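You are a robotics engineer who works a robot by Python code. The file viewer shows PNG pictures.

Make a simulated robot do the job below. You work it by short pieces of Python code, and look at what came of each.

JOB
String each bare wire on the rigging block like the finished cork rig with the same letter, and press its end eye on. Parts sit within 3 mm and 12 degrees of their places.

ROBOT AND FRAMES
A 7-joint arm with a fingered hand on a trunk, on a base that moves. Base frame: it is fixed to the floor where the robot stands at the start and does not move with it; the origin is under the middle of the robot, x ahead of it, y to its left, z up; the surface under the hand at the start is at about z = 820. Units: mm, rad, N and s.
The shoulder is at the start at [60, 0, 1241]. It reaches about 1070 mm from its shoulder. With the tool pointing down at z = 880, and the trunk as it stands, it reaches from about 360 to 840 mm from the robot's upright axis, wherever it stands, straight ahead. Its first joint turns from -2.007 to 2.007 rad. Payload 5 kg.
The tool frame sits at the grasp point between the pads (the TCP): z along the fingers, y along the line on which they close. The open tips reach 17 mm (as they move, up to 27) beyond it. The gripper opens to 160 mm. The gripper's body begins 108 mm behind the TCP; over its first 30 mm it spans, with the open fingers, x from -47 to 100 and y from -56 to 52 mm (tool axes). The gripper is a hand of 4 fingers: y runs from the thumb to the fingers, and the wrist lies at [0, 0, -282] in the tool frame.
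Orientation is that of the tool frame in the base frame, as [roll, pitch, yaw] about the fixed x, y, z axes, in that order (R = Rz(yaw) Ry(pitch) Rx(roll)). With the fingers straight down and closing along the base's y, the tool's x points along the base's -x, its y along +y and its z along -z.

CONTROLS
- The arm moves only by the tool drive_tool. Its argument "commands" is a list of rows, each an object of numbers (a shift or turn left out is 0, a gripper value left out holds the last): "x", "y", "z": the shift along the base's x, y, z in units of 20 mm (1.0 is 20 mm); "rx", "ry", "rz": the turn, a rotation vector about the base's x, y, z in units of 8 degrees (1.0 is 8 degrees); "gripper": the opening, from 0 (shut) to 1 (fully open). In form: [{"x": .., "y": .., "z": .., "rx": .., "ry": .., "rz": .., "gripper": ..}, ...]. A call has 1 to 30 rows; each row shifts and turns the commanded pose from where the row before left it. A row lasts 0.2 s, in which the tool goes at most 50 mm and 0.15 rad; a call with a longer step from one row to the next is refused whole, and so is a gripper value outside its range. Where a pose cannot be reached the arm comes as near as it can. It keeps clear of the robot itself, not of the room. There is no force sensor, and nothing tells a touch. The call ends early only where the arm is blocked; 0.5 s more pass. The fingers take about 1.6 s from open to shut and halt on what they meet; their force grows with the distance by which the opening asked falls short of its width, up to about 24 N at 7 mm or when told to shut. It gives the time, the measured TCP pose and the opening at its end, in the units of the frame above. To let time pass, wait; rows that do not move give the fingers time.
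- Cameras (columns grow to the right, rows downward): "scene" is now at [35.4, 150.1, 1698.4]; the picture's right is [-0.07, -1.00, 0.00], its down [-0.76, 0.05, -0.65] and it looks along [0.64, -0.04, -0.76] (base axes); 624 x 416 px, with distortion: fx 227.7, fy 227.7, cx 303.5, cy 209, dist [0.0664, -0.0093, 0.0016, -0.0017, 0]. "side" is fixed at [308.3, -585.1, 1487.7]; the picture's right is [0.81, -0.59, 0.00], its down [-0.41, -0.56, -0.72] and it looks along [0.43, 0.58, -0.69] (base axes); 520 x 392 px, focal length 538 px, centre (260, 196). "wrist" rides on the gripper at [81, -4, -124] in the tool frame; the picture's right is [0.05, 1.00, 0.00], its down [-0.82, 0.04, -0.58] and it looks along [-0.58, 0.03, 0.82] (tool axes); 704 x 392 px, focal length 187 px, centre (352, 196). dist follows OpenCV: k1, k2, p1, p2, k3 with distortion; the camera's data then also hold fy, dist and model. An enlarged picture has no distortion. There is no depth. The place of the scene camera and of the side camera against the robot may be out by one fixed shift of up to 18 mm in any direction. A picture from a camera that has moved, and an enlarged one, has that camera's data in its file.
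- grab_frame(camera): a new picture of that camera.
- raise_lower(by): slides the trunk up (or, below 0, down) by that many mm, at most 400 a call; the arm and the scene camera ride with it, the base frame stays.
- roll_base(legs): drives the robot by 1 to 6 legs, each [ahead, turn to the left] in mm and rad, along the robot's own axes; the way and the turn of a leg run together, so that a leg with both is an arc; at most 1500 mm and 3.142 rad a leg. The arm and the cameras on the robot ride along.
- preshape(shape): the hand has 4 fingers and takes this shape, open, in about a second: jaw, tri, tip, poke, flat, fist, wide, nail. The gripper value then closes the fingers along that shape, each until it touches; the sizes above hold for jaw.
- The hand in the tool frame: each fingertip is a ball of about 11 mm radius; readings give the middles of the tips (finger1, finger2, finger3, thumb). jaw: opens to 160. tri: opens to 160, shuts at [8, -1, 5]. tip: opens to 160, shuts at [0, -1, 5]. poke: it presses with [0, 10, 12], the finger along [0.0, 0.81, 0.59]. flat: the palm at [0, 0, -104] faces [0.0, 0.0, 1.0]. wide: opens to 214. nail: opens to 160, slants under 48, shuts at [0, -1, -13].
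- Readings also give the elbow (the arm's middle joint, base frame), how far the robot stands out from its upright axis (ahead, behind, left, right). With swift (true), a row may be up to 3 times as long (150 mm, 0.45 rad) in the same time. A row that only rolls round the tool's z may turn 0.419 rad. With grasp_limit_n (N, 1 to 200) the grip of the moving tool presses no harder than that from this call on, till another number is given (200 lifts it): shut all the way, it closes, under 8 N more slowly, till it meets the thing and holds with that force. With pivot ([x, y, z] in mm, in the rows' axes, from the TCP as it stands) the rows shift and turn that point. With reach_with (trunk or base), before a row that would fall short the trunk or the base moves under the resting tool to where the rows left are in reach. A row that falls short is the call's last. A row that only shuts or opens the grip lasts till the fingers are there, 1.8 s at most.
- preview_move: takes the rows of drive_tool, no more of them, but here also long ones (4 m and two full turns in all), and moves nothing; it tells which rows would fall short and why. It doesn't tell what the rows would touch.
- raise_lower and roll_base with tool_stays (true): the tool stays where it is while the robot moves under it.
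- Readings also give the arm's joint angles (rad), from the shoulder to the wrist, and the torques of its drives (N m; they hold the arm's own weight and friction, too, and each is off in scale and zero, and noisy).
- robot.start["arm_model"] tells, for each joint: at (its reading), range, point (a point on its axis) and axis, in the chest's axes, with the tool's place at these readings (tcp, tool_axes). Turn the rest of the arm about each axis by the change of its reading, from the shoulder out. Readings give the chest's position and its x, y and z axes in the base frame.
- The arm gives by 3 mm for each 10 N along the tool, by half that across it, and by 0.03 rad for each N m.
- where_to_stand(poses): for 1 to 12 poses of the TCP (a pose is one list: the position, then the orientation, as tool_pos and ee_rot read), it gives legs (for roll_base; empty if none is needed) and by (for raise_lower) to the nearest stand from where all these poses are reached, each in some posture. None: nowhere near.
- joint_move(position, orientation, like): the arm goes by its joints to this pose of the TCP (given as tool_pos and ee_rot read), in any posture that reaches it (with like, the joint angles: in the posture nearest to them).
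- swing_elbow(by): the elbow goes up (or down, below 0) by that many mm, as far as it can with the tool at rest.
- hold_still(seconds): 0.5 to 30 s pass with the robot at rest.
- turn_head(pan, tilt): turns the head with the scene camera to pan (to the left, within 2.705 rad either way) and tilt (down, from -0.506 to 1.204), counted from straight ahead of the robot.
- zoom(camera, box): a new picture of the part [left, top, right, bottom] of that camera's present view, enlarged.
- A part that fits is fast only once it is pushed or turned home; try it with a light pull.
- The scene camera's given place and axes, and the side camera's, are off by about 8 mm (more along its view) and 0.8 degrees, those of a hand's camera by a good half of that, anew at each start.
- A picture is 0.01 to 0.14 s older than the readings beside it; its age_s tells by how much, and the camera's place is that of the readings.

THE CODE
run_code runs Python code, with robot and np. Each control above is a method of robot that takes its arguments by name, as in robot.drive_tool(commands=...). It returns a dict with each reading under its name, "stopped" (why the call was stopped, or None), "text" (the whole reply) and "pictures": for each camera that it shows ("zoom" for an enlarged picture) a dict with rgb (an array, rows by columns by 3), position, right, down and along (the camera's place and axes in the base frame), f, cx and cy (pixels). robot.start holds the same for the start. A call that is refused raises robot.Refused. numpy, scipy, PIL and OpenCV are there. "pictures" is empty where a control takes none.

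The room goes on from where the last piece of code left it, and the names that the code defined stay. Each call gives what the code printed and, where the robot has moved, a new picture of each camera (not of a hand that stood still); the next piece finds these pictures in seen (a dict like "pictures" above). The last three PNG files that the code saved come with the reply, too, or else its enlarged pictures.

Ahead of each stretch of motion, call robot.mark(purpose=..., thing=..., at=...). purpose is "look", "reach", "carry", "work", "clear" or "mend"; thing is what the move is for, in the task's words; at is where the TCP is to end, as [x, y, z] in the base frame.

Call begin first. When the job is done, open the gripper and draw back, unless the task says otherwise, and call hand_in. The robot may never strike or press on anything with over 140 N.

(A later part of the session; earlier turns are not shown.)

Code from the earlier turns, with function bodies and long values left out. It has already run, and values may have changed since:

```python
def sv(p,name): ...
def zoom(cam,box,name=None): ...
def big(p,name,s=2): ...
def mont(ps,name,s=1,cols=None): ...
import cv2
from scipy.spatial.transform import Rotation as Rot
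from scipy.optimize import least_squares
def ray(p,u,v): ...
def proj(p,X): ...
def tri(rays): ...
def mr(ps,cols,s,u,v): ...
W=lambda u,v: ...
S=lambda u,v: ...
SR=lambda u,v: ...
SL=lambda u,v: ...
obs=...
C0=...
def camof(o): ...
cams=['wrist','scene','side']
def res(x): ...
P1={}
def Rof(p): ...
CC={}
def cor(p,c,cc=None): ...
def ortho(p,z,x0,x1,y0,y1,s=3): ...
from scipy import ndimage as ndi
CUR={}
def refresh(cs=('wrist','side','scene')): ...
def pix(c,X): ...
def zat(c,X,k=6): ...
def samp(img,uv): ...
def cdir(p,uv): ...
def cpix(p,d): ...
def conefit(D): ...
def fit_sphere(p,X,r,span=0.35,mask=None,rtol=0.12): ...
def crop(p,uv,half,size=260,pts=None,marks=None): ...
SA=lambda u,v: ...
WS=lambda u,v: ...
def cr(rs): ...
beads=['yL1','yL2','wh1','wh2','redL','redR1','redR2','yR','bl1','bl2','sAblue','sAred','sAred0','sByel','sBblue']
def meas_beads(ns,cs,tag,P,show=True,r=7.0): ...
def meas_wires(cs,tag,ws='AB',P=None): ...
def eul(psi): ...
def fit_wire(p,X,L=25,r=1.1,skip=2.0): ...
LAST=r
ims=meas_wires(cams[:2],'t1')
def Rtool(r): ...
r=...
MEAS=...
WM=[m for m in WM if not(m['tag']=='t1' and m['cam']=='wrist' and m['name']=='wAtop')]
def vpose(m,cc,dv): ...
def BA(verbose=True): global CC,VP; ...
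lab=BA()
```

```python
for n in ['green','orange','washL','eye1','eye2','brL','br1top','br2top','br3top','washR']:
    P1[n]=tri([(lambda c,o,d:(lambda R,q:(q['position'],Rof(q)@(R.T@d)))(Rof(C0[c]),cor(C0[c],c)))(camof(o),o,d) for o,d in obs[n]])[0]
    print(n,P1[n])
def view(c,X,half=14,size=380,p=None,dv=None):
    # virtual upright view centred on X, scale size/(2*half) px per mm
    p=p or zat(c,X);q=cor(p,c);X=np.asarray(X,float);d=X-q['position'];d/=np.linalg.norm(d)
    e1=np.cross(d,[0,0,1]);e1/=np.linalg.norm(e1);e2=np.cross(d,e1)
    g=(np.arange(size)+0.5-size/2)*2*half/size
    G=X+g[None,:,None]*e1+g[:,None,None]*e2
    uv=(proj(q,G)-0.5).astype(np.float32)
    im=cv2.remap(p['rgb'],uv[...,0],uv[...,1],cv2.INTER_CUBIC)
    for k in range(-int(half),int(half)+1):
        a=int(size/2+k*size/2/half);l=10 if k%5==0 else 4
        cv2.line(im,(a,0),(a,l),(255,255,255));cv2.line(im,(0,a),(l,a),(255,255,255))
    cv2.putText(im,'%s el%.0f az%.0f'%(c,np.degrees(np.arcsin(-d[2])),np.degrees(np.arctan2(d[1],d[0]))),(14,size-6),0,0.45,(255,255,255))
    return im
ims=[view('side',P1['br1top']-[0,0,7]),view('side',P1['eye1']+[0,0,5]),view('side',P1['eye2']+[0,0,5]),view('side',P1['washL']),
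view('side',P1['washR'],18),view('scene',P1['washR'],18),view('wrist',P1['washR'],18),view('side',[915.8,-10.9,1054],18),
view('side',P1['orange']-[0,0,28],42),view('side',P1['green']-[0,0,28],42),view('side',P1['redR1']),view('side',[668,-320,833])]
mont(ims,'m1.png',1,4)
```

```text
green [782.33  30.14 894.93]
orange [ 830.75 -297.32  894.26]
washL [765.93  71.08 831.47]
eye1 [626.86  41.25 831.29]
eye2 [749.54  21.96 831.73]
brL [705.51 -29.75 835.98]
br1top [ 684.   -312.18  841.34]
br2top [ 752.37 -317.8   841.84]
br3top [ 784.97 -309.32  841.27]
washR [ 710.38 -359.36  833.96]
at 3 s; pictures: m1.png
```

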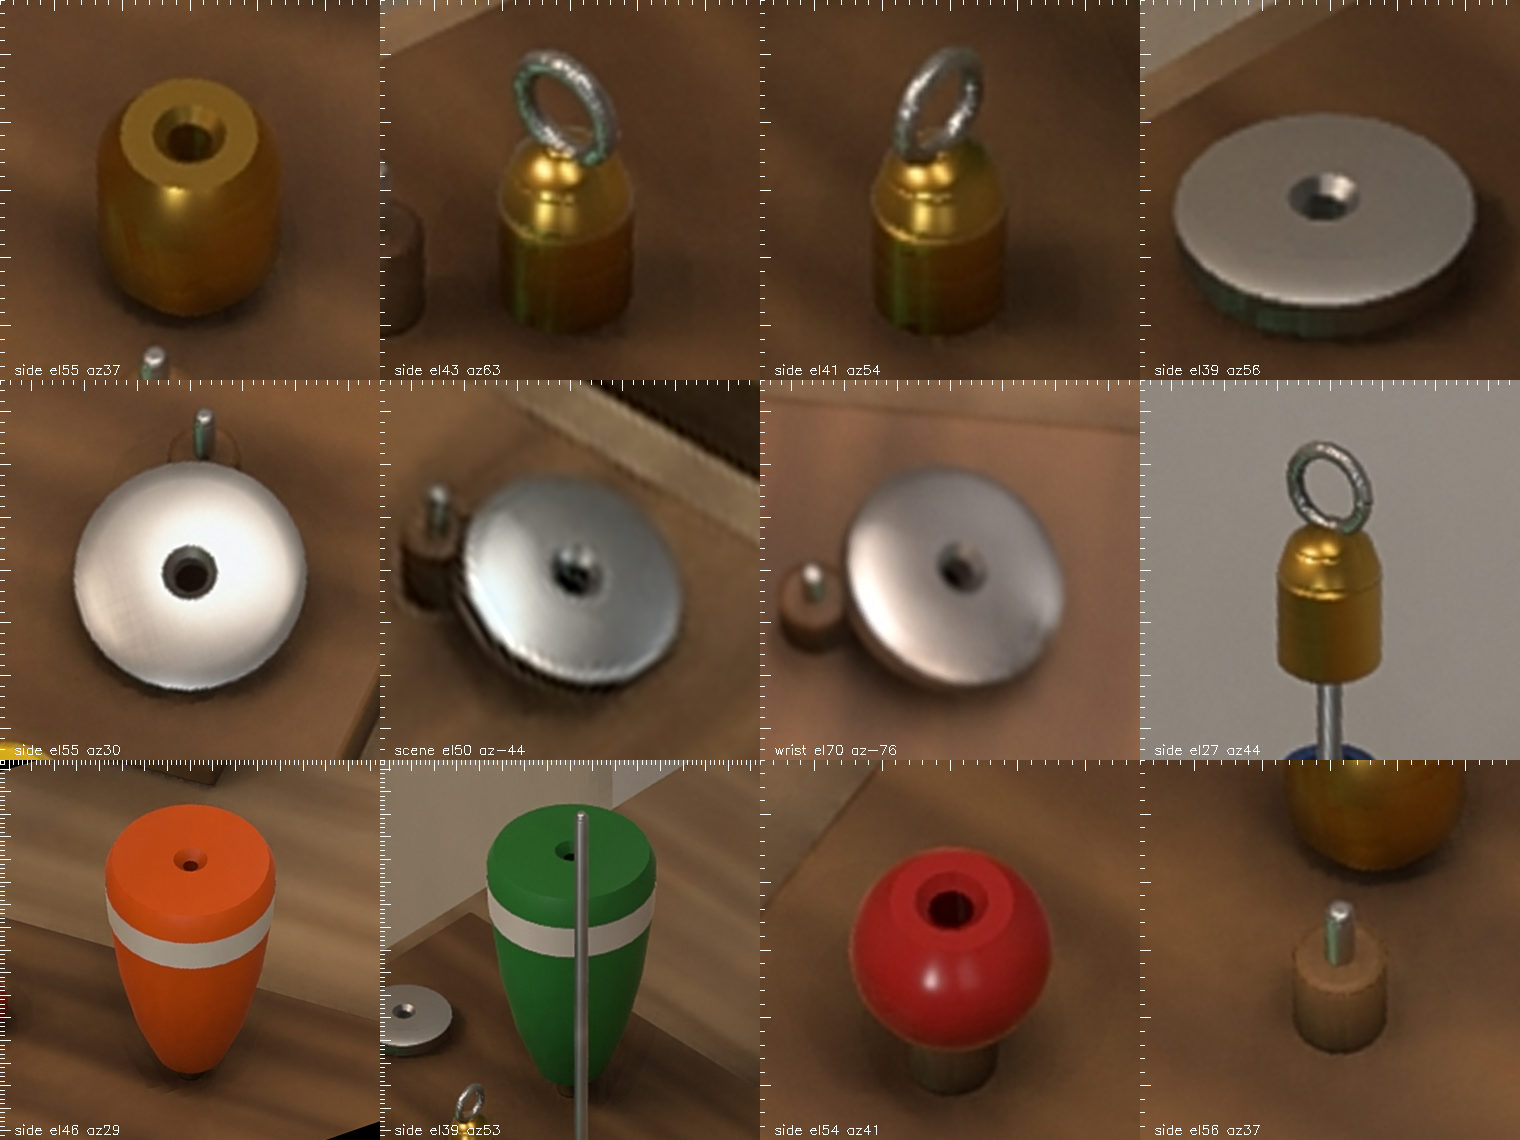

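```python
RB=7.35
MODELS={
'bead':dict(sil=[(np.sqrt(RB**2-z*z),z) for z in np.linspace(-6.05,6.05,25)],circ=[(1.6,5.0)],H=12.1),
'brass':dict(sil=[(5,-8),(6.3,-5),(6.75,-2),(6.75,2),(6.3,5),(5,8)],circ=[(1.6,6.95),(5,8),(2.65,8)],H=16),
'washer':dict(sil=[(11,-2.2),(11,1.0),(2.65,2.2)],circ=[(2.65,2.2),(11,1.0)],H=4.4),
'eye':dict(sil=[(5,-4.5),(5,4.5),(3.8,8.5)],circ=[],H=9,notop=True),
'cork':dict(sil=[(6,-50),(14,-30),(17.8,-10),(18.7,0),(18.7,5),(16.5,10)],circ=[(3.7,10),(16.5,10)],H=60),
}
def frame(ax):
    ax=np.asarray(ax,float)/np.linalg.norm(ax);e1=np.cross([0,1,0],ax);e1/=np.linalg.norm(e1);return np.stack([e1,np.cross(ax,e1),ax],1)
TH=np.linspace(0,2*np.pi,96,endpoint=False)
def rings(prof,X,ax):
    pr=np.array(prof,float);L=np.stack([pr[:,0,None]*np.cos(TH),pr[:,0,None]*np.sin(TH),pr[:,1,None]+0*TH],-1)
    return L@frame(ax).T+X
class VV:
    # virtual view: plane through X0 normal to the line of sight, in mm
    def __init__(s,q,X0):
        s.q=q;s.o=q['position'];d=X0-s.o;s.D=np.linalg.norm(d);s.d=d/s.D
        e1=np.cross(s.d,[0,0,1]);s.e1=e1/np.linalg.norm(e1);s.e2=np.cross(s.d,s.e1);s.X0=np.array(X0,float)
        s.img=ndi.gaussian_filter(q['rgb'].astype(float),(0.6,0.6,0))
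        s.mmpx=1/np.sqrt(abs(np.linalg.det(np.array([proj(q,X0+s.e1)-proj(q,X0),proj(q,X0+s.e2)-proj(q,X0)]))))
    def to(s,P):
        r=P-s.o;z=r@s.d;return np.stack([r@s.e1/z,r@s.e2/z],-1)*s.D
    def back(s,uv): return s.X0+uv[...,:1]*s.e1+uv[...,1:]*s.e2
    def samp(s,uv): return samp(s.img,proj(s.q,s.back(uv)))
    def render(s,half,size,pts=None,pts2=None,label=''):
        g=(np.arange(size)+0.5-size/2)*2*half/size
        uv=(proj(s.q,s.back(np.stack(np.meshgrid(g,g),-1)))-0.5).astype(np.float32)
        im=cv2.remap(s.q['rgb'],uv[...,0],uv[...,1],cv2.INTER_CUBIC)
        for P,col in((pts2,(255,0,255)),(pts,(0,255,0))):
            if P is not None:
                for a in P: cv2.circle(im,tuple(int(round((b*size/2/half+size/2-0.5)*16)) for b in a),9,col,-1,cv2.LINE_AA,4)
        cv2.putText(im,label,(3,13),0,0.42,(255,255,255));return im
def segdist(P,a,b):
    ab=b-a;t=np.clip(((P-a)@ab)/max(ab@ab,1e-9),0,1);return np.linalg.norm(P-a-t[...,None]*ab,axis=-1)
def fit_part(kind,X,ax,qs,tilt=True,zfix=None,occ=(),rng0=1.5,prior_t=0.15,prior_x=3.,model=None,its=None):
    M=model or MODELS[kind];X=np.array(X,float);ax=np.array(ax,float);X00=X.copy();ax0=ax/ax[2]
    if zfix is not None: X[2]=zfix
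    vs=[VV(q,X) for q in qs];x=np.r_[X,ax0[:2]]
    from scipy.spatial import ConvexHull
    for rg in its or (rng0,rng0*0.6,0.5,0.35,0.3):
        data=[];A=np.r_[x[3:],1]
        for v in vs:
            R3=rings(M['sil'],x[:3],A).reshape(-1,3);U=v.to(R3);h=ConvexHull(U).vertices;poly=U[np.r_[h,h[0]]]
            sl=np.linalg.norm(np.diff(poly,axis=0),axis=1);cs=np.r_[0,np.cumsum(sl)];t=np.linspace(0,cs[-1],90,endpoint=False)
            i=np.searchsorted(cs,t,side='right')-1;T=(poly[i+1]-poly[i])/sl[i,None];Pt=poly[i]+T*(t-cs[i])[:,None];N=np.stack([T[:,1],-T[:,0]],1)
            sets=[(-1,Pt,N)]
            if M.get('notop'):
                up=v.to(x[:3]+A)-v.to(x[:3]);up/=np.linalg.norm(up);k=N@up<0.55;sets=[(-1,Pt[k],N[k])]
            for ci,c in enumerate(M['circ']):
                U=v.to(rings([c],x[:3],A)[0]);T=np.roll(U,-1,0)-np.roll(U,1,0);T/=np.linalg.norm(T,axis=1,keepdims=True);N=np.stack([T[:,1],-T[:,0]],1)
                if np.mean(((U-U.mean(0))*N).sum(1))<0:N=-N
                sets.append((ci,U[::3],N[::3]))
            for ci,Pt,N in sets:
                r_=max(rg,1.3*v.mmpx)
                if ci>=0: r_=min(r_,0.8) if M['circ'][ci][0]<3 else r_
                st=v.mmpx/4;oo=np.arange(-r_-3*st,r_+3*st,st);I=v.samp(Pt[:,None]+oo[None,:,None]*N[:,None])
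                dI=I[:,4:]-I[:,:-4];G=np.linalg.norm(dI,axis=-1)
                if ci>=0 and M['circ'][ci][0]<2: G=np.maximum(dI.sum(-1),0)/1.7
                G=ndi.gaussian_filter1d(G,1.5,axis=1);j=G.argmax(1);g=G.max(1)
                E=Pt+oo[j+2][:,None]*N;ok=(g>3.5)&(j>0)&(j<G.shape[1]-1)
                for a,b,rr in occ:
                    a=np.array(a,float);b=np.array(b,float)
                    if min((a-v.o)@v.d,(b-v.o)@v.d)<v.D+rr*0.7: ok&=segdist(E,v.to(a),v.to(b))>rr*v.D/((a+b)/2-v.o).dot(v.d)
                data.append((v,ci,E[ok],N[ok],np.minimum(g[ok]/12,1)))
        def res(y,raw=False):
            A=np.r_[y[3:],1];out=[];S3=rings(M['sil'],y[:3],A).reshape(-1,3)
            for v,ci,E,N,w in data:
                U=v.to(S3 if ci<0 else rings([M['circ'][ci]],y[:3],A)[0])
                e=(E*N).sum(1)-(U@N.T).max(0) if len(E) else np.zeros(0)
                out.append(e if raw else w*e/max(0.08,0.4*v.mmpx,rg*0.25))
            if raw: return out
            e=np.concatenate(out);e=np.sign(e)*np.sqrt(np.log1p(e*e))*0.5
            pr=list((y[3:]-ax0[:2])/(prior_t if tilt else 1e-4))+list((y[:3]-X00)/prior_x)
            if zfix is not None: pr.append((y[2]-zfix)/0.01)
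            return np.r_[e,pr]
        x=least_squares(res,x,x_scale=[1,1,1,.1,.1],diff_step=None,method='trf').x
    raw=res(x,True);A=np.r_[x[3:],1];A/=np.linalg.norm(A)
    ims=[];stat=[]
    for v in vs:
        good=[E[np.abs(e)<max(0.15,0.7*v.mmpx)] for (v2,ci,E,N,w),e in zip(data,raw) if v2 is v];bad=[E[np.abs(e)>=max(0.15,0.7*v.mmpx)] for (v2,ci,E,N,w),e in zip(data,raw) if v2 is v]
        half=1.25*max(np.hypot(*c) for c in M['sil'])+2
        ims.append(v.render(half,240,np.concatenate(good),np.concatenate(bad),v.q.get('cam','')+' '+kind))
        stat.append([len(g) for g in good])
    return dict(X=x[:3],ax=A,ims=ims,stat=stat,vs=vs,data=data,raw=raw)
def vcor(p,tag):
    c=p['cam'];q=cor(p,c)
    dv=VP.get((tag,c))
    if dv is not None:
        q['position']=q['position']+dv[:3];q['right'],q['down'],q['along']=(Rot.from_rotvec(dv[3:]).as_matrix()@Rof(q)).T
    return q
ZB=826.22
PARTS={}
for n in ['yL1','yL2','wh1','wh2','redL','redR1','redR2','yR','bl1','bl2']: PARTS[n]=dict(kind='bead',X=P1[n].copy(),ax=np.array([0,0,1.]))
ims=[]
for n,k,X in [('br1','brass',P1['br1top']-[0,0,7]),('br2','brass',P1['br2top']-[0,0,7]),('br3','brass',P1['br3top']-[0,0,7]),('brL','brass',P1['brL']-[0,0,1.7]),('eye1','eye',P1['eye1']),('eye2','eye',P1['eye2']),('washL','washer',P1['washL']-[0,0,2.2]),('washR','washer',P1['washR']+[1,0.5,-1.5])]:
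    qs=[vcor(zat(c,X),'t1') for c in cams]
    f=fit_part(k,X,[-0.5,-0.25,1] if n=='washR' else [0,0,1],qs,tilt=(k=='washer'))
    PARTS[n]=dict(kind=k,X=f['X'],ax=f['ax']);print(n,f['X'],f['ax'],f['stat']);ims+=f['ims']
mont(ims,'m1.png',1,6)
```

```text
br1 [ 683.56 -312.41  834.05] [ 0. -0.  1.] [[25, 2, 13, 16], [67, 25, 27, 26], [59, 19, 29, 31]]
br2 [ 752.58 -317.61  834.25] [ 0. -0.  1.] [[30, 5, 24, 22], [66, 28, 28, 25], [61, 22, 30, 32]]
br3 [ 784.58 -309.41  834.28] [ 0. -0.  1.] [[38, 9, 32, 25], [63, 29, 28, 25], [60, 29, 29, 31]]
brL [705.34 -29.57 834.29] [ 0. -0.  1.] [[24, 9, 29, 30], [64, 21, 30, 24], [54, 32, 31, 27]]
eye1 [626.42  41.12 831.09] [-0. -0.  1.] [[53], [51], [55]]
eye2 [748.89  22.42 831.16] [-0.  0.  1.] [[46], [51], [50]]
washL [765.24  70.73 829.2 ] [-0.   -0.01  1.  ] [[53, 30, 24], [49, 27, 31], [55, 28, 32]]
washR [ 710.75 -359.22  832.2 ] [-0.39 -0.19  0.9 ] [[43, 27, 17], [42, 16, 29], [54, 31, 31]]
at 3 s; pictures: m1.png
```

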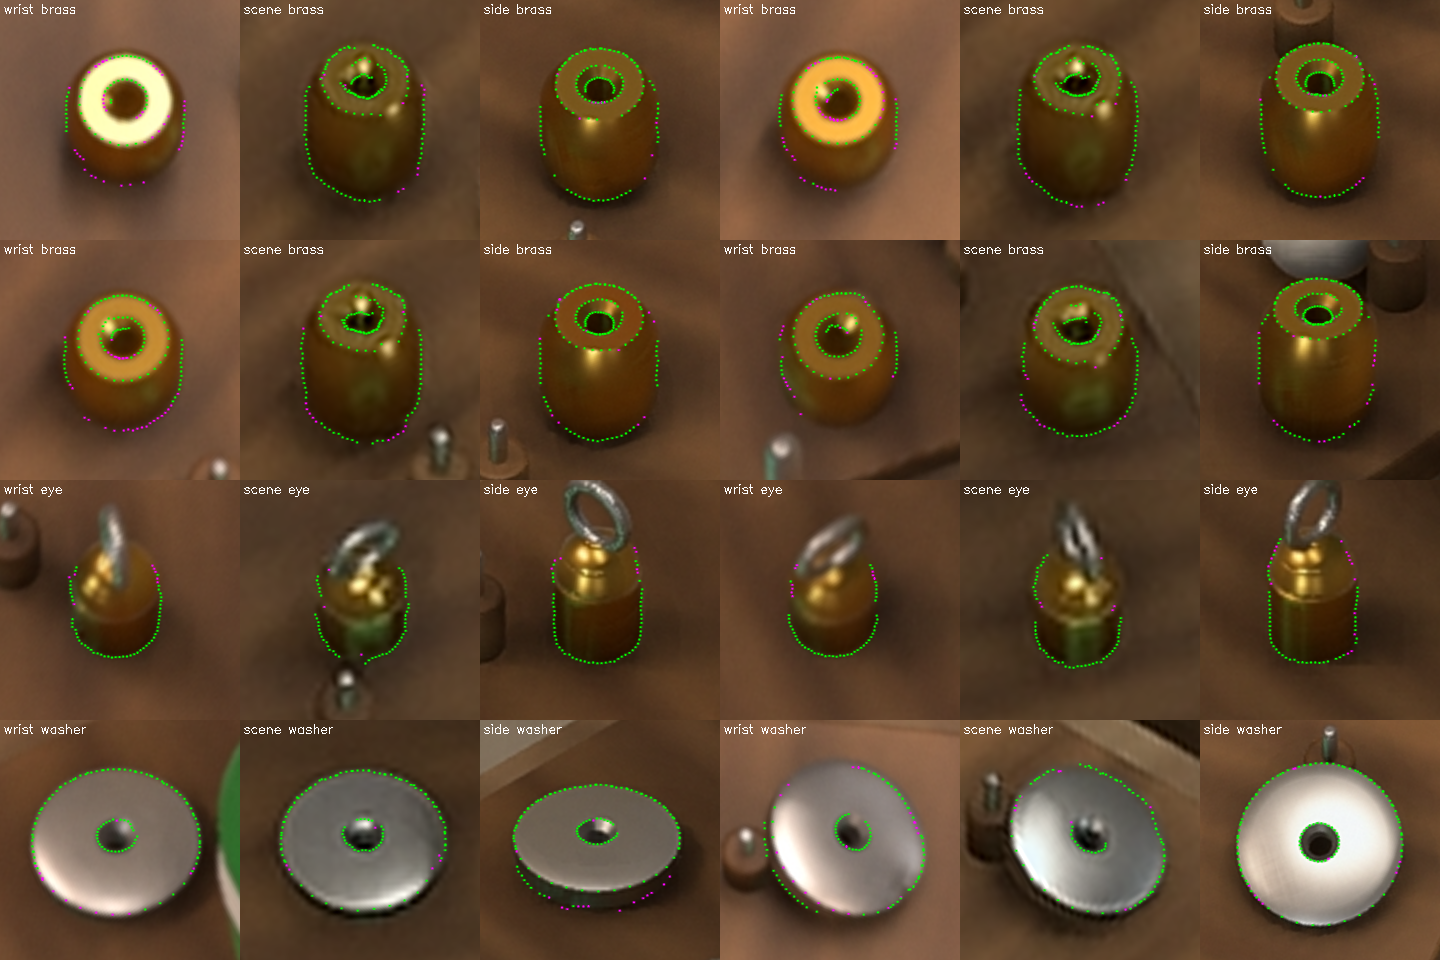

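```python
MODELS['washer']=dict(sil=[(2.65,-2.5),(11,-1.6),(11,1.3),(2.65,2.5)],circ=[(2.65,2.5),(11,1.3)],H=5)
ims=[]
for n in('green','orange'):
    X=P1[n]-[0,0,10];qs=[vcor(zat(c,X),'t1') for c in cams];f=fit_part('cork',X,[0,0,1],qs)
    PARTS[n]=dict(kind='cork',X=f['X'],ax=f['ax']);print(n,f['X'],f['ax']*57.3,f['stat']);ims+=f['ims']
U_=(P1['yL2']-P1['yL1'])[:2];U_/=np.linalg.norm(U_);V_=np.array([-U_[1],U_[0]]);k_=1.0035
PEGS=[]
for a in(-50,0,50):
    for b in(0,-40,-80): PEGS.append(P1['yL1'][:2]+k_*(a*U_+b*V_))
for a in(0,50,100):
    for b in(0,-40,-80): PEGS.append(P1['redR1'][:2]+k_*(a*U_+b*V_))
PEGS+=[PARTS['green']['X'][:2],PARTS['orange']['X'][:2]]
PEGS=np.array(PEGS);print(PEGS.T)
out=[]
for box in([150,110,310,240],[295,215,465,365]):
    p=zoom('side',box);q=cor(p,'side');im=p['rgb'].copy()
    for g in PEGS:
        u=proj(q,[*g,ZB+13]);cv2.circle(im,(int(u[0]),int(u[1])),4,(0,255,0),1)
    out.append(im)
mont(out,'m2.png',1.5);mont(ims,'m1.png',1,6)
RAD={'bead':7.35,'brass':6.75,'eye':5,'washer':11,'cork':18.7}
def ballclear(n,psi,gone=(),extra=3.,zb=12.):
    P=PARTS[n];y=np.array([-np.sin(np.radians(psi)),np.cos(np.radians(psi))]);r0=RAD[P['kind']]+11;best=(99,'')
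    for sg in(1,-1):
        for rr in(r0-1,r0+extra):
            c=P['X'][:2]+sg*y*rr
            for i,g in enumerate(PEGS):
                if np.linalg.norm(g-P['X'][:2])<2: continue
                d=np.linalg.norm(c-g);d=min(np.hypot(d-3.4,max(zb-8,0))-11,d-12.1)
                best=min(best,(d,'peg%d'%i))
            for m,Q in PARTS.items():
                if m==n or m in gone: continue
                d=np.linalg.norm(c-Q['X'][:2])-11-(RAD[Q['kind']] if Q['kind']!='cork' else 17)
                best=min(best,(d,m))
    return best
psis=np.arange(-90,90,10)
print('      ',' '.join('%5d'%p for p in psis))
for n in PARTS:
    if PARTS[n]['kind']=='cork':continue
    zb=14 if PARTS[n]['X'][2]>838 else 12
    print('%6s'%n,' '.join('%5.1f'%ballclear(n,p,zb=zb)[0] for p in psis))
    print('  pegs',' '.join('%5.1f'%ballclear(n,p,gone=list(PARTS),zb=zb)[0] for p in psis))
```

```text
green [783.16  30.62 884.13] [-0.15 -1.23 57.29] [[34, 19, 7], [45, 29, 11], [37, 22, 15]]
orange [ 831.41 -297.34  884.34] [-1.58  0.23 57.28] [[35, 30, 2], [53, 27, 19], [27, 23, 9]]
[[ 613.33  619.18  625.03  662.97  668.82  674.67  712.61  718.46  724.3   661.47  667.32  673.17  711.11  716.96  722.81  760.75  766.6   772.45  783.16
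   831.41]
 [  46.06    6.35  -33.36   53.38   13.66  -26.05   60.69   20.98  -18.74 -281.6  -321.31 -361.02 -274.29 -314.   -353.71 -266.98 -306.69 -346.4    30.62
  -297.34]]
         -90   -80   -70   -60   -50   -40   -30   -20   -10     0    10    20    30    40    50    60    70    80
   yL1   3.5   1.7   1.2   2.1   4.2   7.2  10.6  10.1   6.9   3.4   0.3  -2.0  -3.1  -2.7  -0.9   1.9   5.3   6.3
  pegs  15.5  15.1  15.9  17.6  20.1  16.7  13.3  10.1   7.6   6.0   5.5   6.4   8.3  11.1  14.4  17.9  19.2  16.9
   yL2  10.9  10.2  10.7  11.5   9.7   8.9   9.3  10.1   7.6   6.0   5.5   6.4   8.3  11.1  14.3  16.8  14.6  12.3
  pegs  15.5  15.1  15.9  17.6  20.1  16.7  13.3  10.1   7.6   6.0   5.5   6.4   8.3  11.1  14.3  17.9  19.2  16.9
   wh1  -3.7  -5.8  -8.2 -10.8  -9.7  -6.9  -4.9  -2.6  -0.1   2.4   0.3  -2.0  -3.1  -2.7  -0.9   1.9   1.2  -1.3
  pegs  -3.7  -5.8  -8.2 -10.8  -9.7  -6.9  -4.9  -2.6  -0.1   2.4   4.8   2.6   1.5   1.9   3.6   3.7   1.2  -1.3
   wh2   3.2   0.3  -3.3  -7.0 -10.4 -12.9 -12.5  -9.7  -6.2  -4.8  -5.6  -5.9  -5.6  -4.8  -3.6  -2.0  -0.3   1.5
  pegs   3.2   4.9   6.5   4.9   3.2   1.4  -0.3  -2.0  -3.6  -4.8  -5.6  -5.9  -5.6  -4.8  -3.6  -2.0  -0.3   1.5
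  redL  -9.7  -6.8  -4.8  -2.4   0.1   2.6   5.0   3.9   4.0   2.1   0.9   1.0   1.2  -1.3  -3.8  -5.9  -8.4 -11.0
  pegs  -9.7  -6.8  -4.8  -2.4   0.1   2.6   5.0   3.9   4.0   5.4   6.0   3.7   1.2  -1.3  -3.8  -5.9  -8.4 -11.0
 redR1  13.1  15.1  15.9  17.6  20.1  16.7  13.3  10.1   7.6   6.0   3.1   0.5  -1.0  -1.1   0.3   2.7   5.8   9.4
  pegs  15.5  15.1  15.9  17.6  20.1  16.7  13.3  10.1   7.6   6.0   5.5   6.4   8.3  11.1  14.4  17.9  19.2  16.9
 redR2  23.0  26.0  24.4  21.4  17.9  14.3  10.8   7.6   5.1   3.3   2.5   2.8   4.1   6.4   9.3  12.7  16.3  20.0
  pegs  29.1  27.8  27.5  28.1  29.6  28.1  24.6  21.5  18.9  17.2  16.4  16.7  18.0  20.2  23.1  26.5  30.1  31.3
    yR  -5.7  -5.3  -3.7  -1.0   2.3   5.9   9.6  10.2   7.7   6.1   5.6   6.5   8.4   8.0   4.4   0.9  -2.2  -4.5
  pegs  15.5  15.1  15.9  17.6  20.1  16.8  13.3  10.2   7.7   6.1   5.6   6.5   8.4  11.2  14.4  18.0  19.2  17.0
   bl1  -2.6  -5.1  -6.2  -5.6  -3.5  -0.4  -1.9  -4.0  -5.8  -7.4  -8.7  -8.1  -6.2  -4.7  -2.6  -0.5   1.8   0.7
  pegs   6.0   8.0   6.7   4.7   2.5   0.3  -1.9  -4.0  -5.8  -7.4  -8.7  -8.1  -6.2  -4.7  -2.6  -0.5   1.8   3.9
   bl2   2.2  -0.6  -3.0  -5.7  -9.0 -11.5  -7.7  -4.9  -2.1  -3.2  -4.0  -3.2  -2.6  -3.5  -2.7  -0.5   1.6   1.5
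  pegs   2.5  -0.3  -3.0  -5.7  -9.0 -11.5  -7.7  -4.9  -2.1   0.6   2.8  -0.3  -2.6  -3.5  -2.7  -0.5   1.6   1.5
   br1  -4.2  -6.2  -8.9 -10.3  -8.2  -5.8  -3.6  -1.0   1.6   4.2   2.8   0.4  -1.0  -1.1   0.2   2.5   0.9  -1.7
  pegs  -4.2  -6.2  -8.9 -10.3  -8.2  -5.8  -3.6  -1.0   1.6   4.2   6.7   4.9   3.5   3.5   4.7   3.5   0.9  -1.7
   br2  -3.8  -5.3  -6.6  -9.5 -10.9  -8.3  -5.8  -3.6  -1.2  -3.2  -4.0  -3.2  -1.2   0.8   2.2   3.3   2.0  -1.2
  pegs  -2.2  -4.6  -6.6  -9.5 -10.9  -8.3  -5.8  -3.6  -1.1   1.4   4.0   2.0   0.7   0.8   2.2   4.6   2.7   0.4
   br3  -9.1  -6.3  -5.2  -3.6  -0.9   2.4   5.2   4.3   4.7   6.3   6.5   4.0   1.5  -1.1  -3.7  -5.9  -8.4 -10.6
  pegs  -9.1  -6.3  -4.3  -1.9   0.7   3.3   5.2   4.3   4.7   6.3   6.5   4.0   1.5  -1.1  -3.7  -5.9  -8.4 -10.6
   brL  -2.8  -5.4  -8.3 -11.0 -10.7 -12.9 -12.6 -10.0  -6.6  -3.1   0.4   3.3   6.2   7.3   3.9   0.7  -1.8  -3.1
  pegs  -2.8  -5.4  -8.3 -11.0  -8.1  -5.2  -2.3   0.4   3.2   5.9   8.6  11.1  10.8   7.3   3.9   0.7  -1.8  -3.1
  eye1  -6.8  -5.1  -3.2  -1.1   1.0   3.0   4.6   3.1   2.7   1.8   0.7  -1.4  -3.5  -5.3  -7.1  -9.5 -11.1  -9.2
  pegs  -6.8  -5.1  -3.2  -1.1   1.0   3.0   4.6   3.1   2.7   2.7   0.7  -1.4  -3.5  -5.3  -7.1  -9.5 -11.1  -9.2
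  eye2 -10.7 -11.7 -11.5 -10.1  -7.9  -5.0  -1.9   1.4   4.3   6.9   9.5   8.7   6.1   3.5   0.4  -2.9  -6.0  -8.6
  pegs  -1.9  -1.6  -0.1   2.3   5.3   8.5  11.6  14.2  16.7  19.0  18.1  15.6  13.0  10.2   7.0   3.9   1.2  -0.9
 washL  11.1  10.2  10.8  12.7  15.2  11.6   7.6   3.3  -0.9  -4.6  -7.4  -8.9  -8.8  -7.0  -3.9  -0.1   4.1   8.4
  pegs  15.3  14.5  15.1  17.0  19.9  23.5  21.4  17.1  13.1   9.4   6.7   5.2   5.3   7.1  10.1  13.8  17.9  17.4
 washR  -5.6  -5.2  -5.0  -5.0  -4.2  -2.7  -0.8   1.3   3.5   5.7   7.9   9.9   9.7   7.7   5.5   3.1  -0.8  -4.0
  pegs  -2.8  -4.3  -5.0  -5.0  -4.2  -2.7  -0.8   1.3   3.5   5.7   7.9   9.9   9.7   7.7   5.5   3.3   1.1  -1.0
at 3 s; pictures: m2.png, m1.png
```

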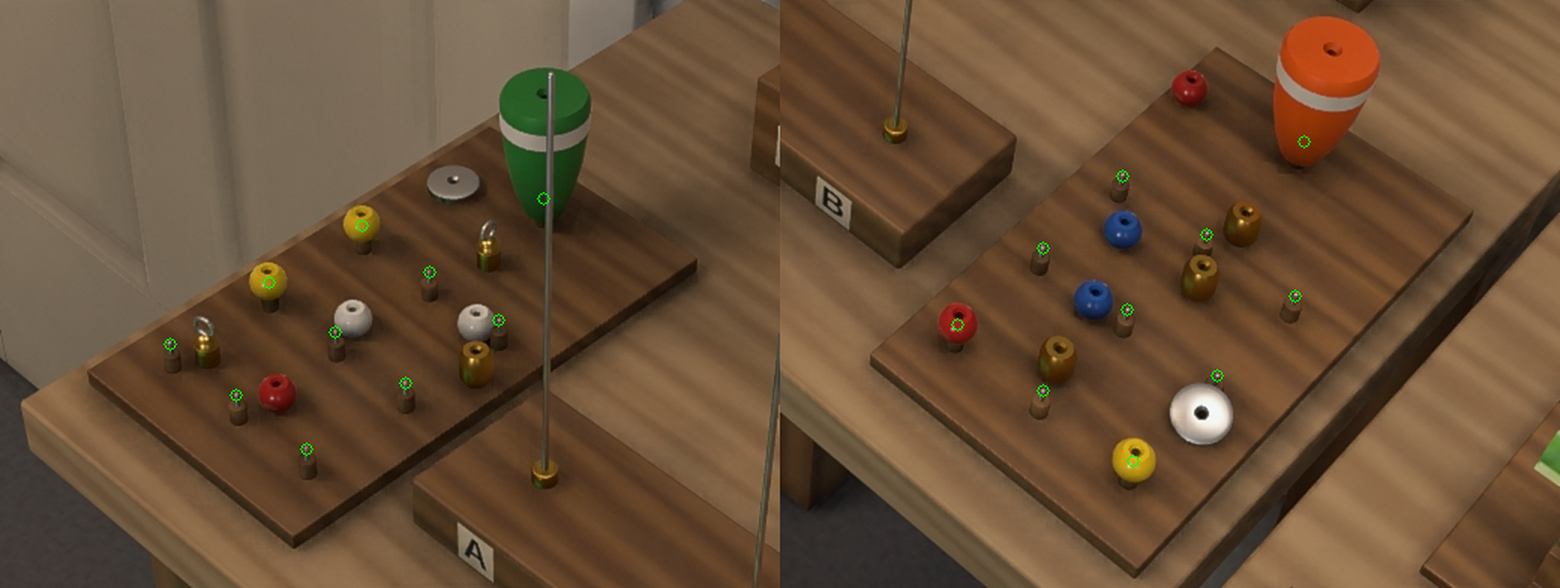

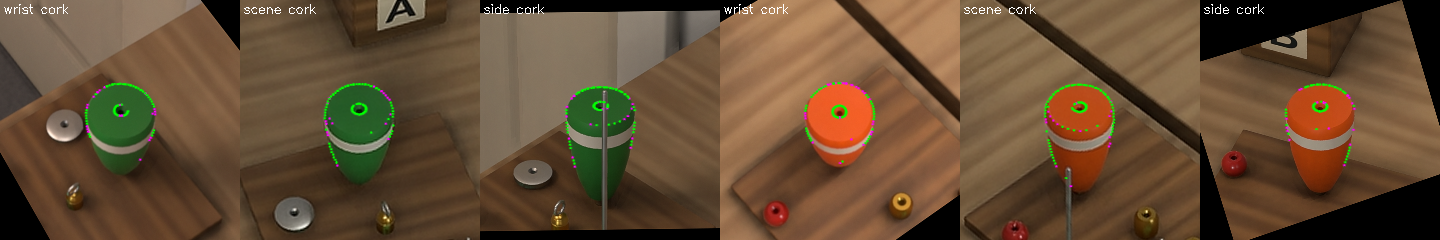

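```python
CMD=dict(p=np.array(LAST['tool_pos'],float),R=eul(0),g=1.0,psi=0.)
LOG=[]
def send(poses,grips=None,**kw):
    # poses: list of (p,Rot); rows are the differences
    global LAST
    rows=[];p,R=CMD['p'],CMD['R']
    for i,(p2,R2) in enumerate(poses):
        d=(np.asarray(p2)-p)/20;w=np.degrees((R2*R.inv()).as_rotvec())/8
        row=dict(x=float(d[0]),y=float(d[1]),z=float(d[2]),rx=float(w[0]),ry=float(w[1]),rz=float(w[2]))
        if grips is not None and grips[i] is not None: row['gripper']=float(np.clip(grips[i],0,1))
        rows.append(row);p,R=np.asarray(p2,float),R2
    assert len(rows)<=30,len(rows)
    r=robot.drive_tool(commands=rows,**kw);LAST=r
    CMD['p'],CMD['R']=p,R
    if grips is not None:
        gs=[g for g in grips if g is not None]
        if gs: CMD['g']=gs[-1]
    for c,v in r.get('pictures',{}).items():
        if c in cams: CUR[c]=v
    LOG.append(dict(cmd=p.copy(),R=R,r={k:v for k,v in r.items() if k not in('pictures','text')}))
    er=np.degrees((Rot.from_euler('xyz',r['ee_rot'])*R.inv()).as_rotvec())
    print('t%.1f n%d cmd'%(r['time'],len(rows)),p,'read-cmd',np.array(r['tool_pos'])-p,er,'gap',r['finger_gap'],'tips',r['fingertips'][1],r['fingertips'][3],'trunk',r['trunk travel left (down, up)'][1],'STOP '+str(r['stopped']) if r['stopped'] else '')
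    return r
def ease(n,a=0.35):
    t=np.linspace(0,1,200);v=np.minimum(1,np.minimum(t,1-t)/a+0.08);s=np.r_[0,np.cumsum((v[1:]+v[:-1])/2)];s/=s[-1]
    return np.interp(np.arange(1,n+1)/n,t,s)
def line(p2,R2=None,n=None,v=28):
    p,R=CMD['p'],CMD['R'];R2=R if R2 is None else R2;w=(R2*R.inv()).as_rotvec();p2=np.asarray(p2,float)
    n=n or max(1,int(np.ceil(max(np.linalg.norm(p2-p)/v,np.linalg.norm(w)/0.09))))
    return [(p+s*(p2-p),Rot.from_rotvec(s*w)*R) for s in ease(n)]
X=PARTS['br3']['X']
robot.mark(purpose='reach',thing='brass weight for wire A',at=[X[0],X[1],844])
ps=line([X[0],X[1],925],eul(-10),n=11)
r=send(ps,[21/160]*len(ps));CMD['psi']=-10
print(r['text']);print(r['pictures'].keys())
refresh()
T=np.array(r['tool_pos'])
mont([zat('side',T+[0,20,70],2.2),zat('scene',T+[0,20,70],4.5)],'m1.png',1.5)
```

```text
t5.2 n11 cmd [ 784.58 -309.41  925.  ] read-cmd [-1.28 -0.79  0.3 ] [ 0.16  0.38 -0.12] gap 25.2 tips [0.4, 16.7, 4.5] [0.7, -27.4, 2.8] trunk 140.0 
time: 5.2
tool_pos: [783.3, -310.2, 925.3]
ee_rot: [3.14, -0.007, 2.965]
finger_gap: 25.2
shape: tip
fingertips: [[31.3, 120.0, -11.3], [0.4, 16.7, 4.5], [-29.9, 119.4, -11.7], [0.7, -27.4, 2.8]]
joint angles: [0.569, 0.934, 0.117, 1.372, -0.391, 0.991, -2.075]
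joint torques: [2.46, -24.05, 1.78, -6.83, 0.13, -0.04, -0.14]
elbow: [493.5, -174.9, 1439.3]
joints allow a turn about the tool's z of: [6.283, -1.222]
trunk travel left (down, up): [-850.0, 140.0]
robot x, y, heading: [152.4, 1.5, 0.0]
stands out: [701.0, 302.0, 345.0, 392.0]
chest position: [150.2, -0.2, 1240.6]
chest axes: [[1.0, 0.0, -0.0002], [0.0, 1.0, -0.0001], [0.0002, 0.0001, 1.0]]
head pan, tilt: [-0.068, 0.869]
dict_keys([])
at 5 s; pictures: scene, wrist, side, m1.png
```

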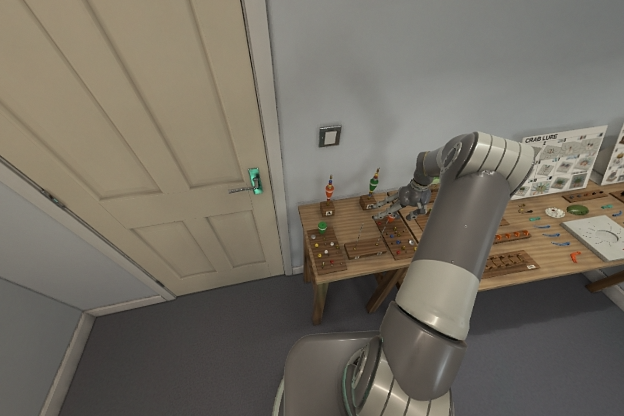

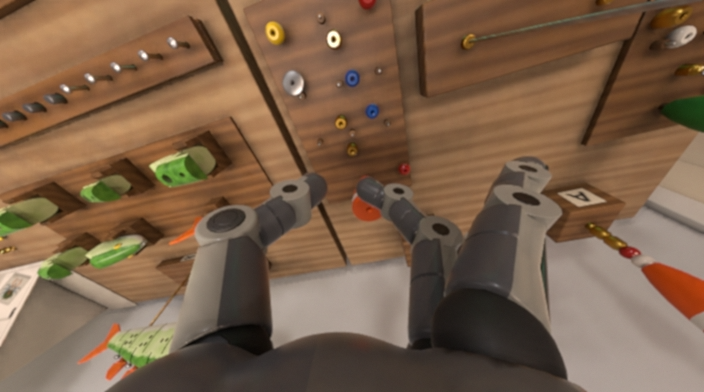

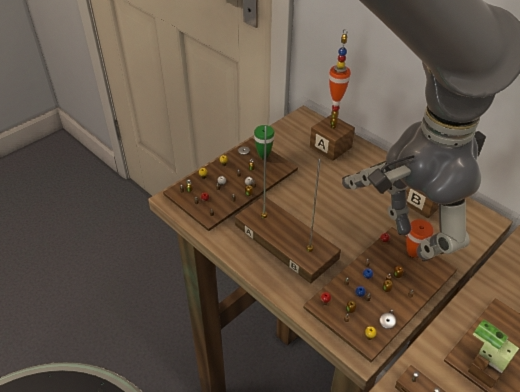

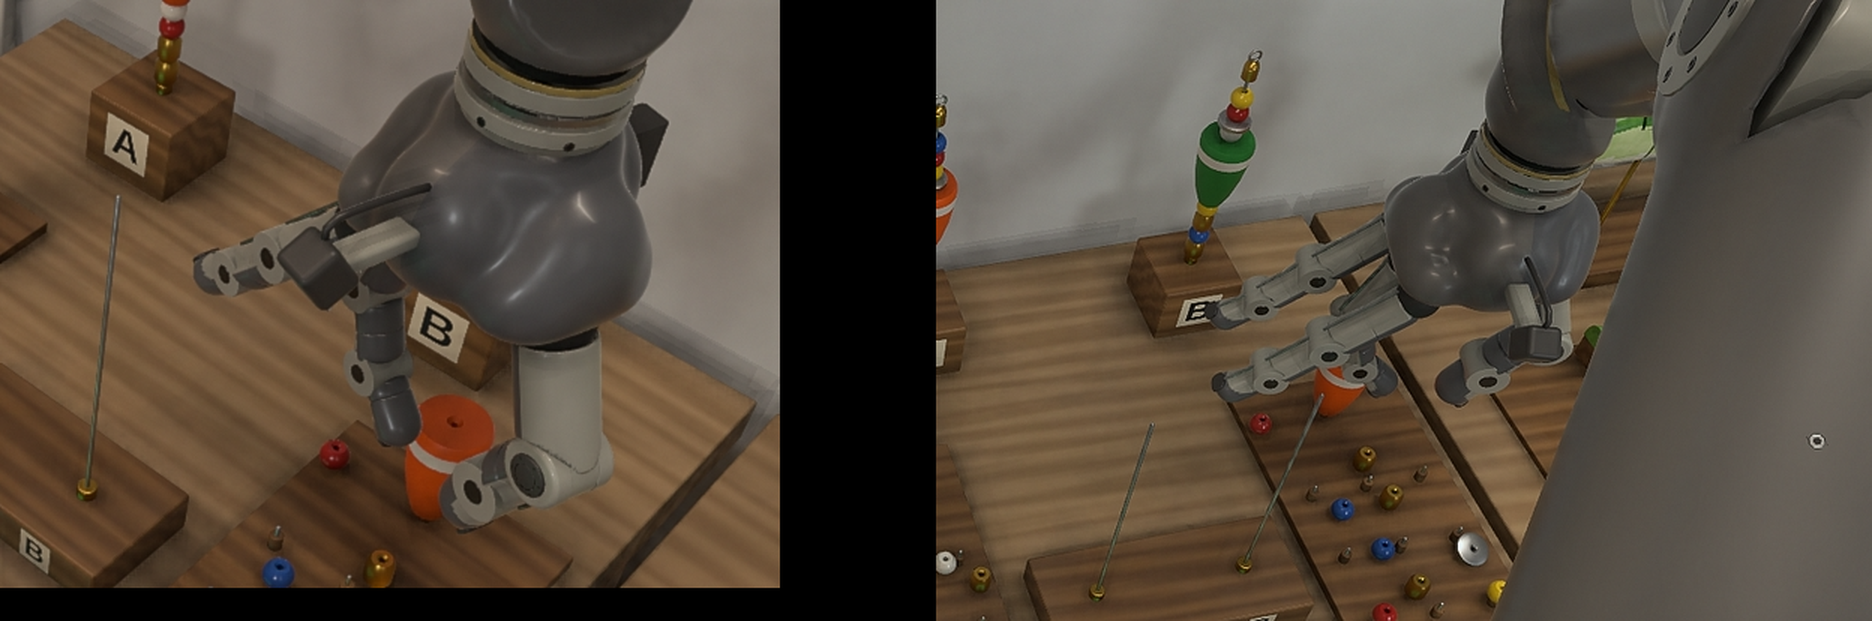

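```python
r=robot.grab_frame(camera='wrist');print(r['text'])
refresh()
Rt=CMD['R'].as_matrix();T=np.array(LAST['tool_pos'])
c0=T+Rt@np.array([0,-5,-5])
pw=zat('wrist',c0,3.2);psd=zat('side',c0,5);psc=zat('scene',c0,6)
big(pw,'m1.png',2);mont([psd,psc],'m2.png',1.6)
```

```text
taken
at 5 s; pictures: m1.png, m2.png
```

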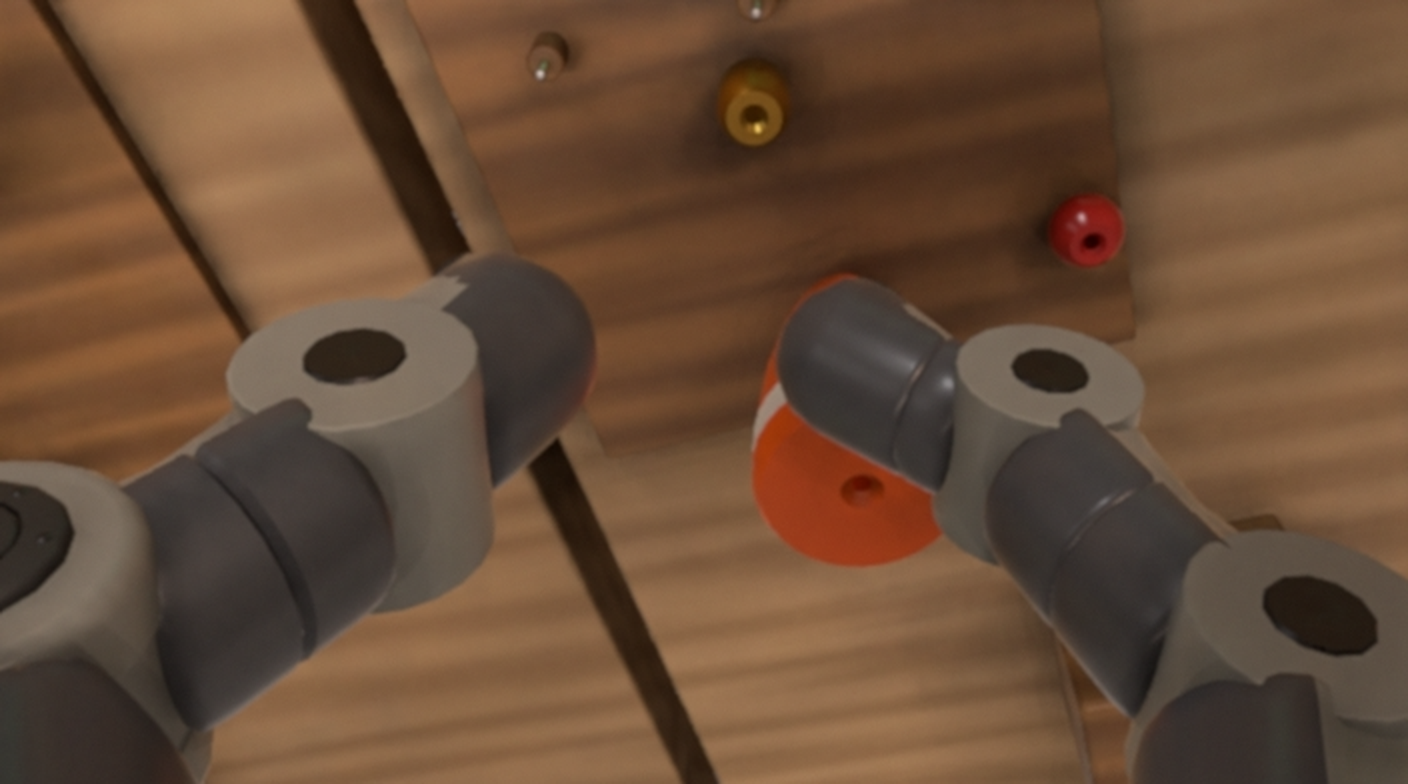

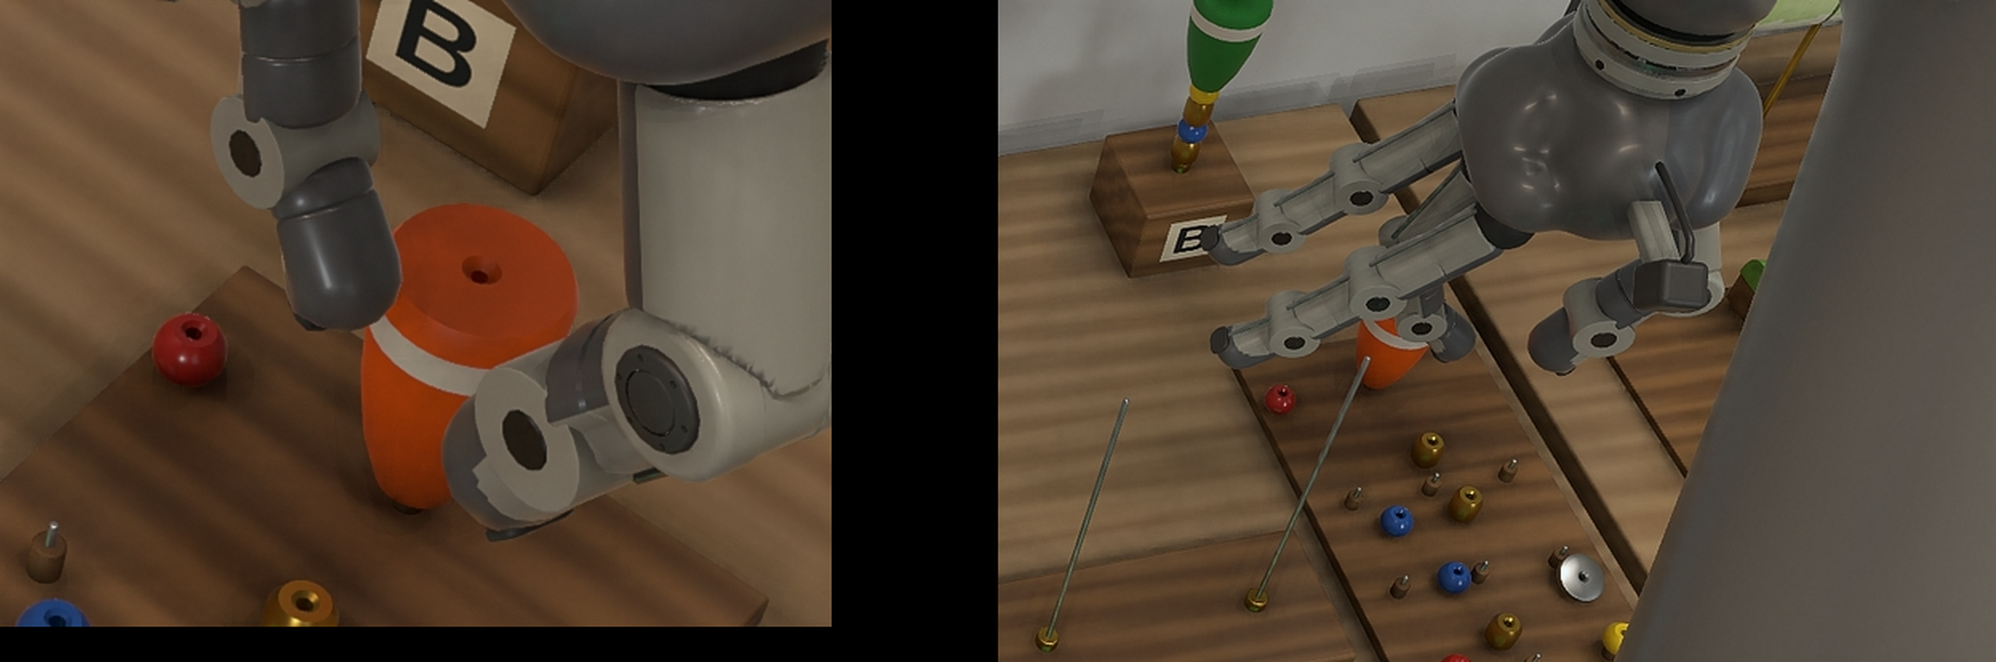

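```python
ims=meas_beads(['redR1','redR2','yR','bl1','bl2','wh2','sAred0'],['wrist'],'t2',P1)
ims+=meas_beads(['redR1','redR2','bl1','bl2','wh2','wh1','yL1','yL2','sAblue','sByel','sBblue'],['scene'],'t2',P1)
ims+=[cv2.resize(i,(150,150)) for i in meas_wires(['scene'],'t2')]
mont(ims,'m1.png',1,10)
MEAS=[m for m in MEAS if m['n']>=70]
lab=BA()
```

```text
wrist [ 1.95 -1.19 -0.11] [ 0.11 -0.24  0.2 ]
scene [  2.6  -13.28   0.49] [-0.15 -0.5  -0.36]
side [ 4.34 -0.91  0.9 ] [-0.46  0.27 -0.12]
('t0', 'scene') [-0.04  0.3  -0.02] [-0.02  0.14  0.22]
('t0', 'wrist') [-0.06 -0.2  -0.73] [0.36 1.4  0.49]
('t1', 'scene') [-0.02 -0.16 -0.06] [ 0.02 -0.05  0.23]
('t1', 'wrist') [-0.5   0.27  0.55] [ 0.4  -1.73 -0.2 ]
('t2', 'scene') [ 0.1  -0.15  0.12] [0.13 0.02 0.07]
('t2', 'wrist') [ 0.5  -0.05  0.15] [-0.89  0.78 -1.11]
bl1 [ 713.16 -298.91  833.19]
bl2 [ 745.47 -281.63  833.19]
redL [634.91   5.01 833.22]
redR1 [ 660.66 -280.19  841.07]
redR2 [ 819.31 -245.5   833.17]
sAblue [ 914.7   -10.22 1027.23]
sAred [ 914.69  -10.19 1015.05]
sAred0 [914.76 -10.16 913.17]
sBblue [ 944.99 -218.34  897.38]
sByel [ 945.06 -218.29 1027.24]
wAtop [ 684.78  -99.62 1026.03]
wBtop [ 699.31 -198.71 1026.05]
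wh1 [681.85  23.27 833.16]
wh2 [719.83  -7.77 833.17]
yL1 [662.35  54.14 841.1 ]
yL2 [711.88  61.4  841.13]
yR [ 672.3  -359.57  841.13]
[('t0', 'scene', 'redL', 0.22, 6.96), ('t2', 'scene', 'redR2', 0.96, 6.9)]
median 0.05
at 5 s; pictures: m1.png
```

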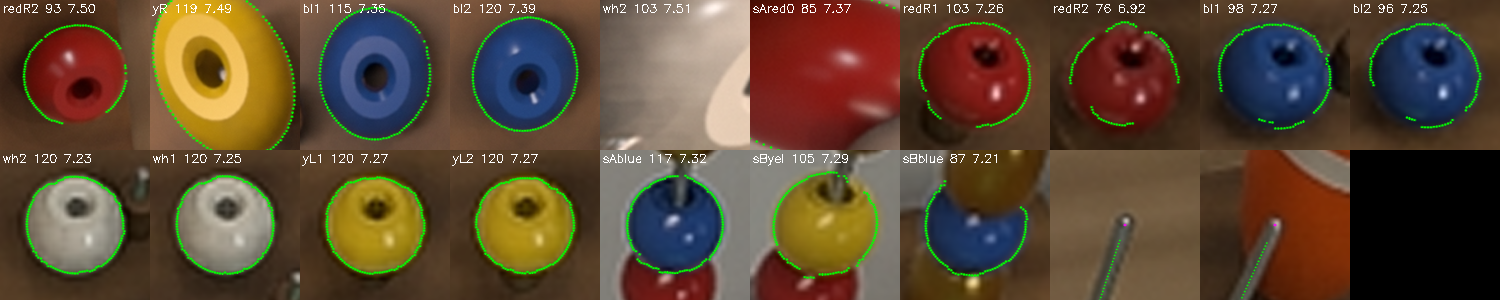

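```python
bn=[n for n in PARTS if PARTS[n]['kind']=='bead']
A_=np.array([PARTS[n]['X'] for n in bn]);B_=np.array([P1[n] for n in bn])
def simfit(A,B):
    a,b=A.mean(0),B.mean(0);R=Rot.align_vectors(B-b,A-a)[0];s=np.linalg.norm(B-b)/np.linalg.norm(A-a);return lambda X:s*R.apply(np.asarray(X)-a)+b
F_=simfit(A_,B_)
for n in PARTS: PARTS[n]['X']=P1[n].copy() if n in bn else F_(PARTS[n]['X'])
PEGS=F_(np.c_[PEGS,np.full(len(PEGS),ZB)])[:,:2];ZB=float(F_([700,-150,ZB])[2]);print(ZB)
qw,qd,qc=[vcor(p,'t2') for p in(pw,psd,psc)]
RW=lambda u,v:ray(qw,u/2,v/2);RD=lambda u,v:ray(qd,u/1.6,v/1.6);RC=lambda u,v:ray(qc,u/1.6-624,v/1.6)
Rt=CMD['R'].as_matrix();T=CMD['p']
J={}
for n,rs in dict(fdip=[RW(1050,370),RD(245,153),RC(1421,328)],tdip=[RW(354,356),RD(525,439),RC(1603,340)],tpip=[RW(-20,532),RD(656,399)],
   ftip=[RW(857,355),RD(343,272),RC(1452,341)],ttip=[RW(497,352),RD(512,462),RC(1555,346)]).items():
    X,e=tri(rs);J[n]=X;print(n,Rt.T@(X-T),e)
def onx(r,x):
    o,d=r;o=Rt.T@(o-T);d=Rt.T@d;return o+d*(x-o[0])/d[0]
print('fpip',onx(RW(1320,615),12))
print('idle',onx(RC(1294,343),42),onx(RC(1377,303),42),onx(RC(1235,350),30),onx(RC(1510,232),30))
print('cam',Rt.T@(qw['position']-T))
def capsule(r,L=8): return dict(sil=[(r*np.cos(a),r*np.sin(a)) for a in np.linspace(0,np.pi/2*0.98,14)]+[(r,-L)],circ=[],H=1)
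from scipy.spatial import ConvexHull
def fit_ball(X,r,qs,ax,occ=(),cosmin=0.15,its=(2,1,0.6,0.4),fixr=False,down=None):
    x=np.r_[X,r];vs=[VV(q,np.array(X)) for q in qs]
    for rg in its:
        data=[]
        for v in vs:
            th=np.linspace(0,2*np.pi,90,endpoint=False);N=np.stack([np.cos(th),np.sin(th)],1);N3=N[:,:1]*v.e1+N[:,1:]*v.e2
            k=N3@ax>cosmin
            if down is not None: k&=N3@down<0.75
            N=N[k];c=v.to(x[:3]);D=np.linalg.norm(x[:3]-v.o);Pt=c+N*x[3]*v.D/np.sqrt(D*D-x[3]**2)
            st=v.mmpx/4;r_=max(rg,1.3*v.mmpx);oo=np.arange(-r_-3*st,r_+3*st,st);I=v.samp(Pt[:,None]+oo[None,:,None]*N[:,None])
            G=ndi.gaussian_filter1d(np.linalg.norm(I[:,4:]-I[:,:-4],axis=-1),1.5,axis=1);j=G.argmax(1);ok=(G.max(1)>3)&(j>0)&(j<G.shape[1]-1)
            data.append((v,(Pt+oo[j+2][:,None]*N)[ok]))
        def res(y):
            e=np.concatenate([(np.linalg.norm(E-v.to(y[:3]),axis=1)-y[3]*v.D/np.sqrt(np.sum((y[:3]-v.o)**2)-y[3]**2))/max(0.1,0.4*v.mmpx,rg/4) for v,E in data])
            return np.r_[np.sign(e)*np.sqrt(np.log1p(e*e))*.5,(y[:3]-X)/2,(y[3]-r)/(0.01 if fixr else 1)]
        x=least_squares(res,x).x
    return x,[v.render(20,240,E) for v,E in data]
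qs=[vcor(zat(c,c0),'t2') for c in cams]
ims=[]
for n,r_,d in(('ftip',10.3,'fdip'),('ttip',12.5,'tdip')):
    ax=J[n]-J[d];ax-=Rt[:,0]*(ax@Rt[:,0]);ax/=np.linalg.norm(ax)
    x,im=fit_ball(J[n],r_,qs,ax);ims+=im;J[n]=x[:3];print(n,Rt.T@(x[:3]-T),x[3],'in cam',Rof(qw).T@(x[:3]-qw['position']))
mont(ims,'m1.png',1.1,6)
```

```text
827.1018607196406
fdip [  9.76  35.06 -11.58] [1.0, 0.7, 0.4]
tdip [ 11.7  -42.01 -16.89] [0.3, 0.0, 0.3]
tpip [ 13.59 -63.87 -49.94] [0.8, 0.8]
ftip [ 0.44 15.03  5.15] [0.8, 0.9, 0.9]
ttip [ -1.46 -31.56   6.43] [0.8, 1.0, 0.6]
fpip [ 12.    48.44 -51.7 ]
idle [ 42.    99.75 -32.58] [ 42.    73.18 -63.94] [ 30.   118.66  -9.44] [  30.     28.77 -101.87]
cam [  82.5    -2.95 -124.76]
ftip [ 1.   14.88  3.7 ] 10.352214214385114 in cam [ 14.14  -5.92 152.4 ]
ttip [ -1.01 -31.71   4.82] 12.434466490355966 in cam [-32.5   -6.62 153.28]
at 5 s; pictures: m1.png
```

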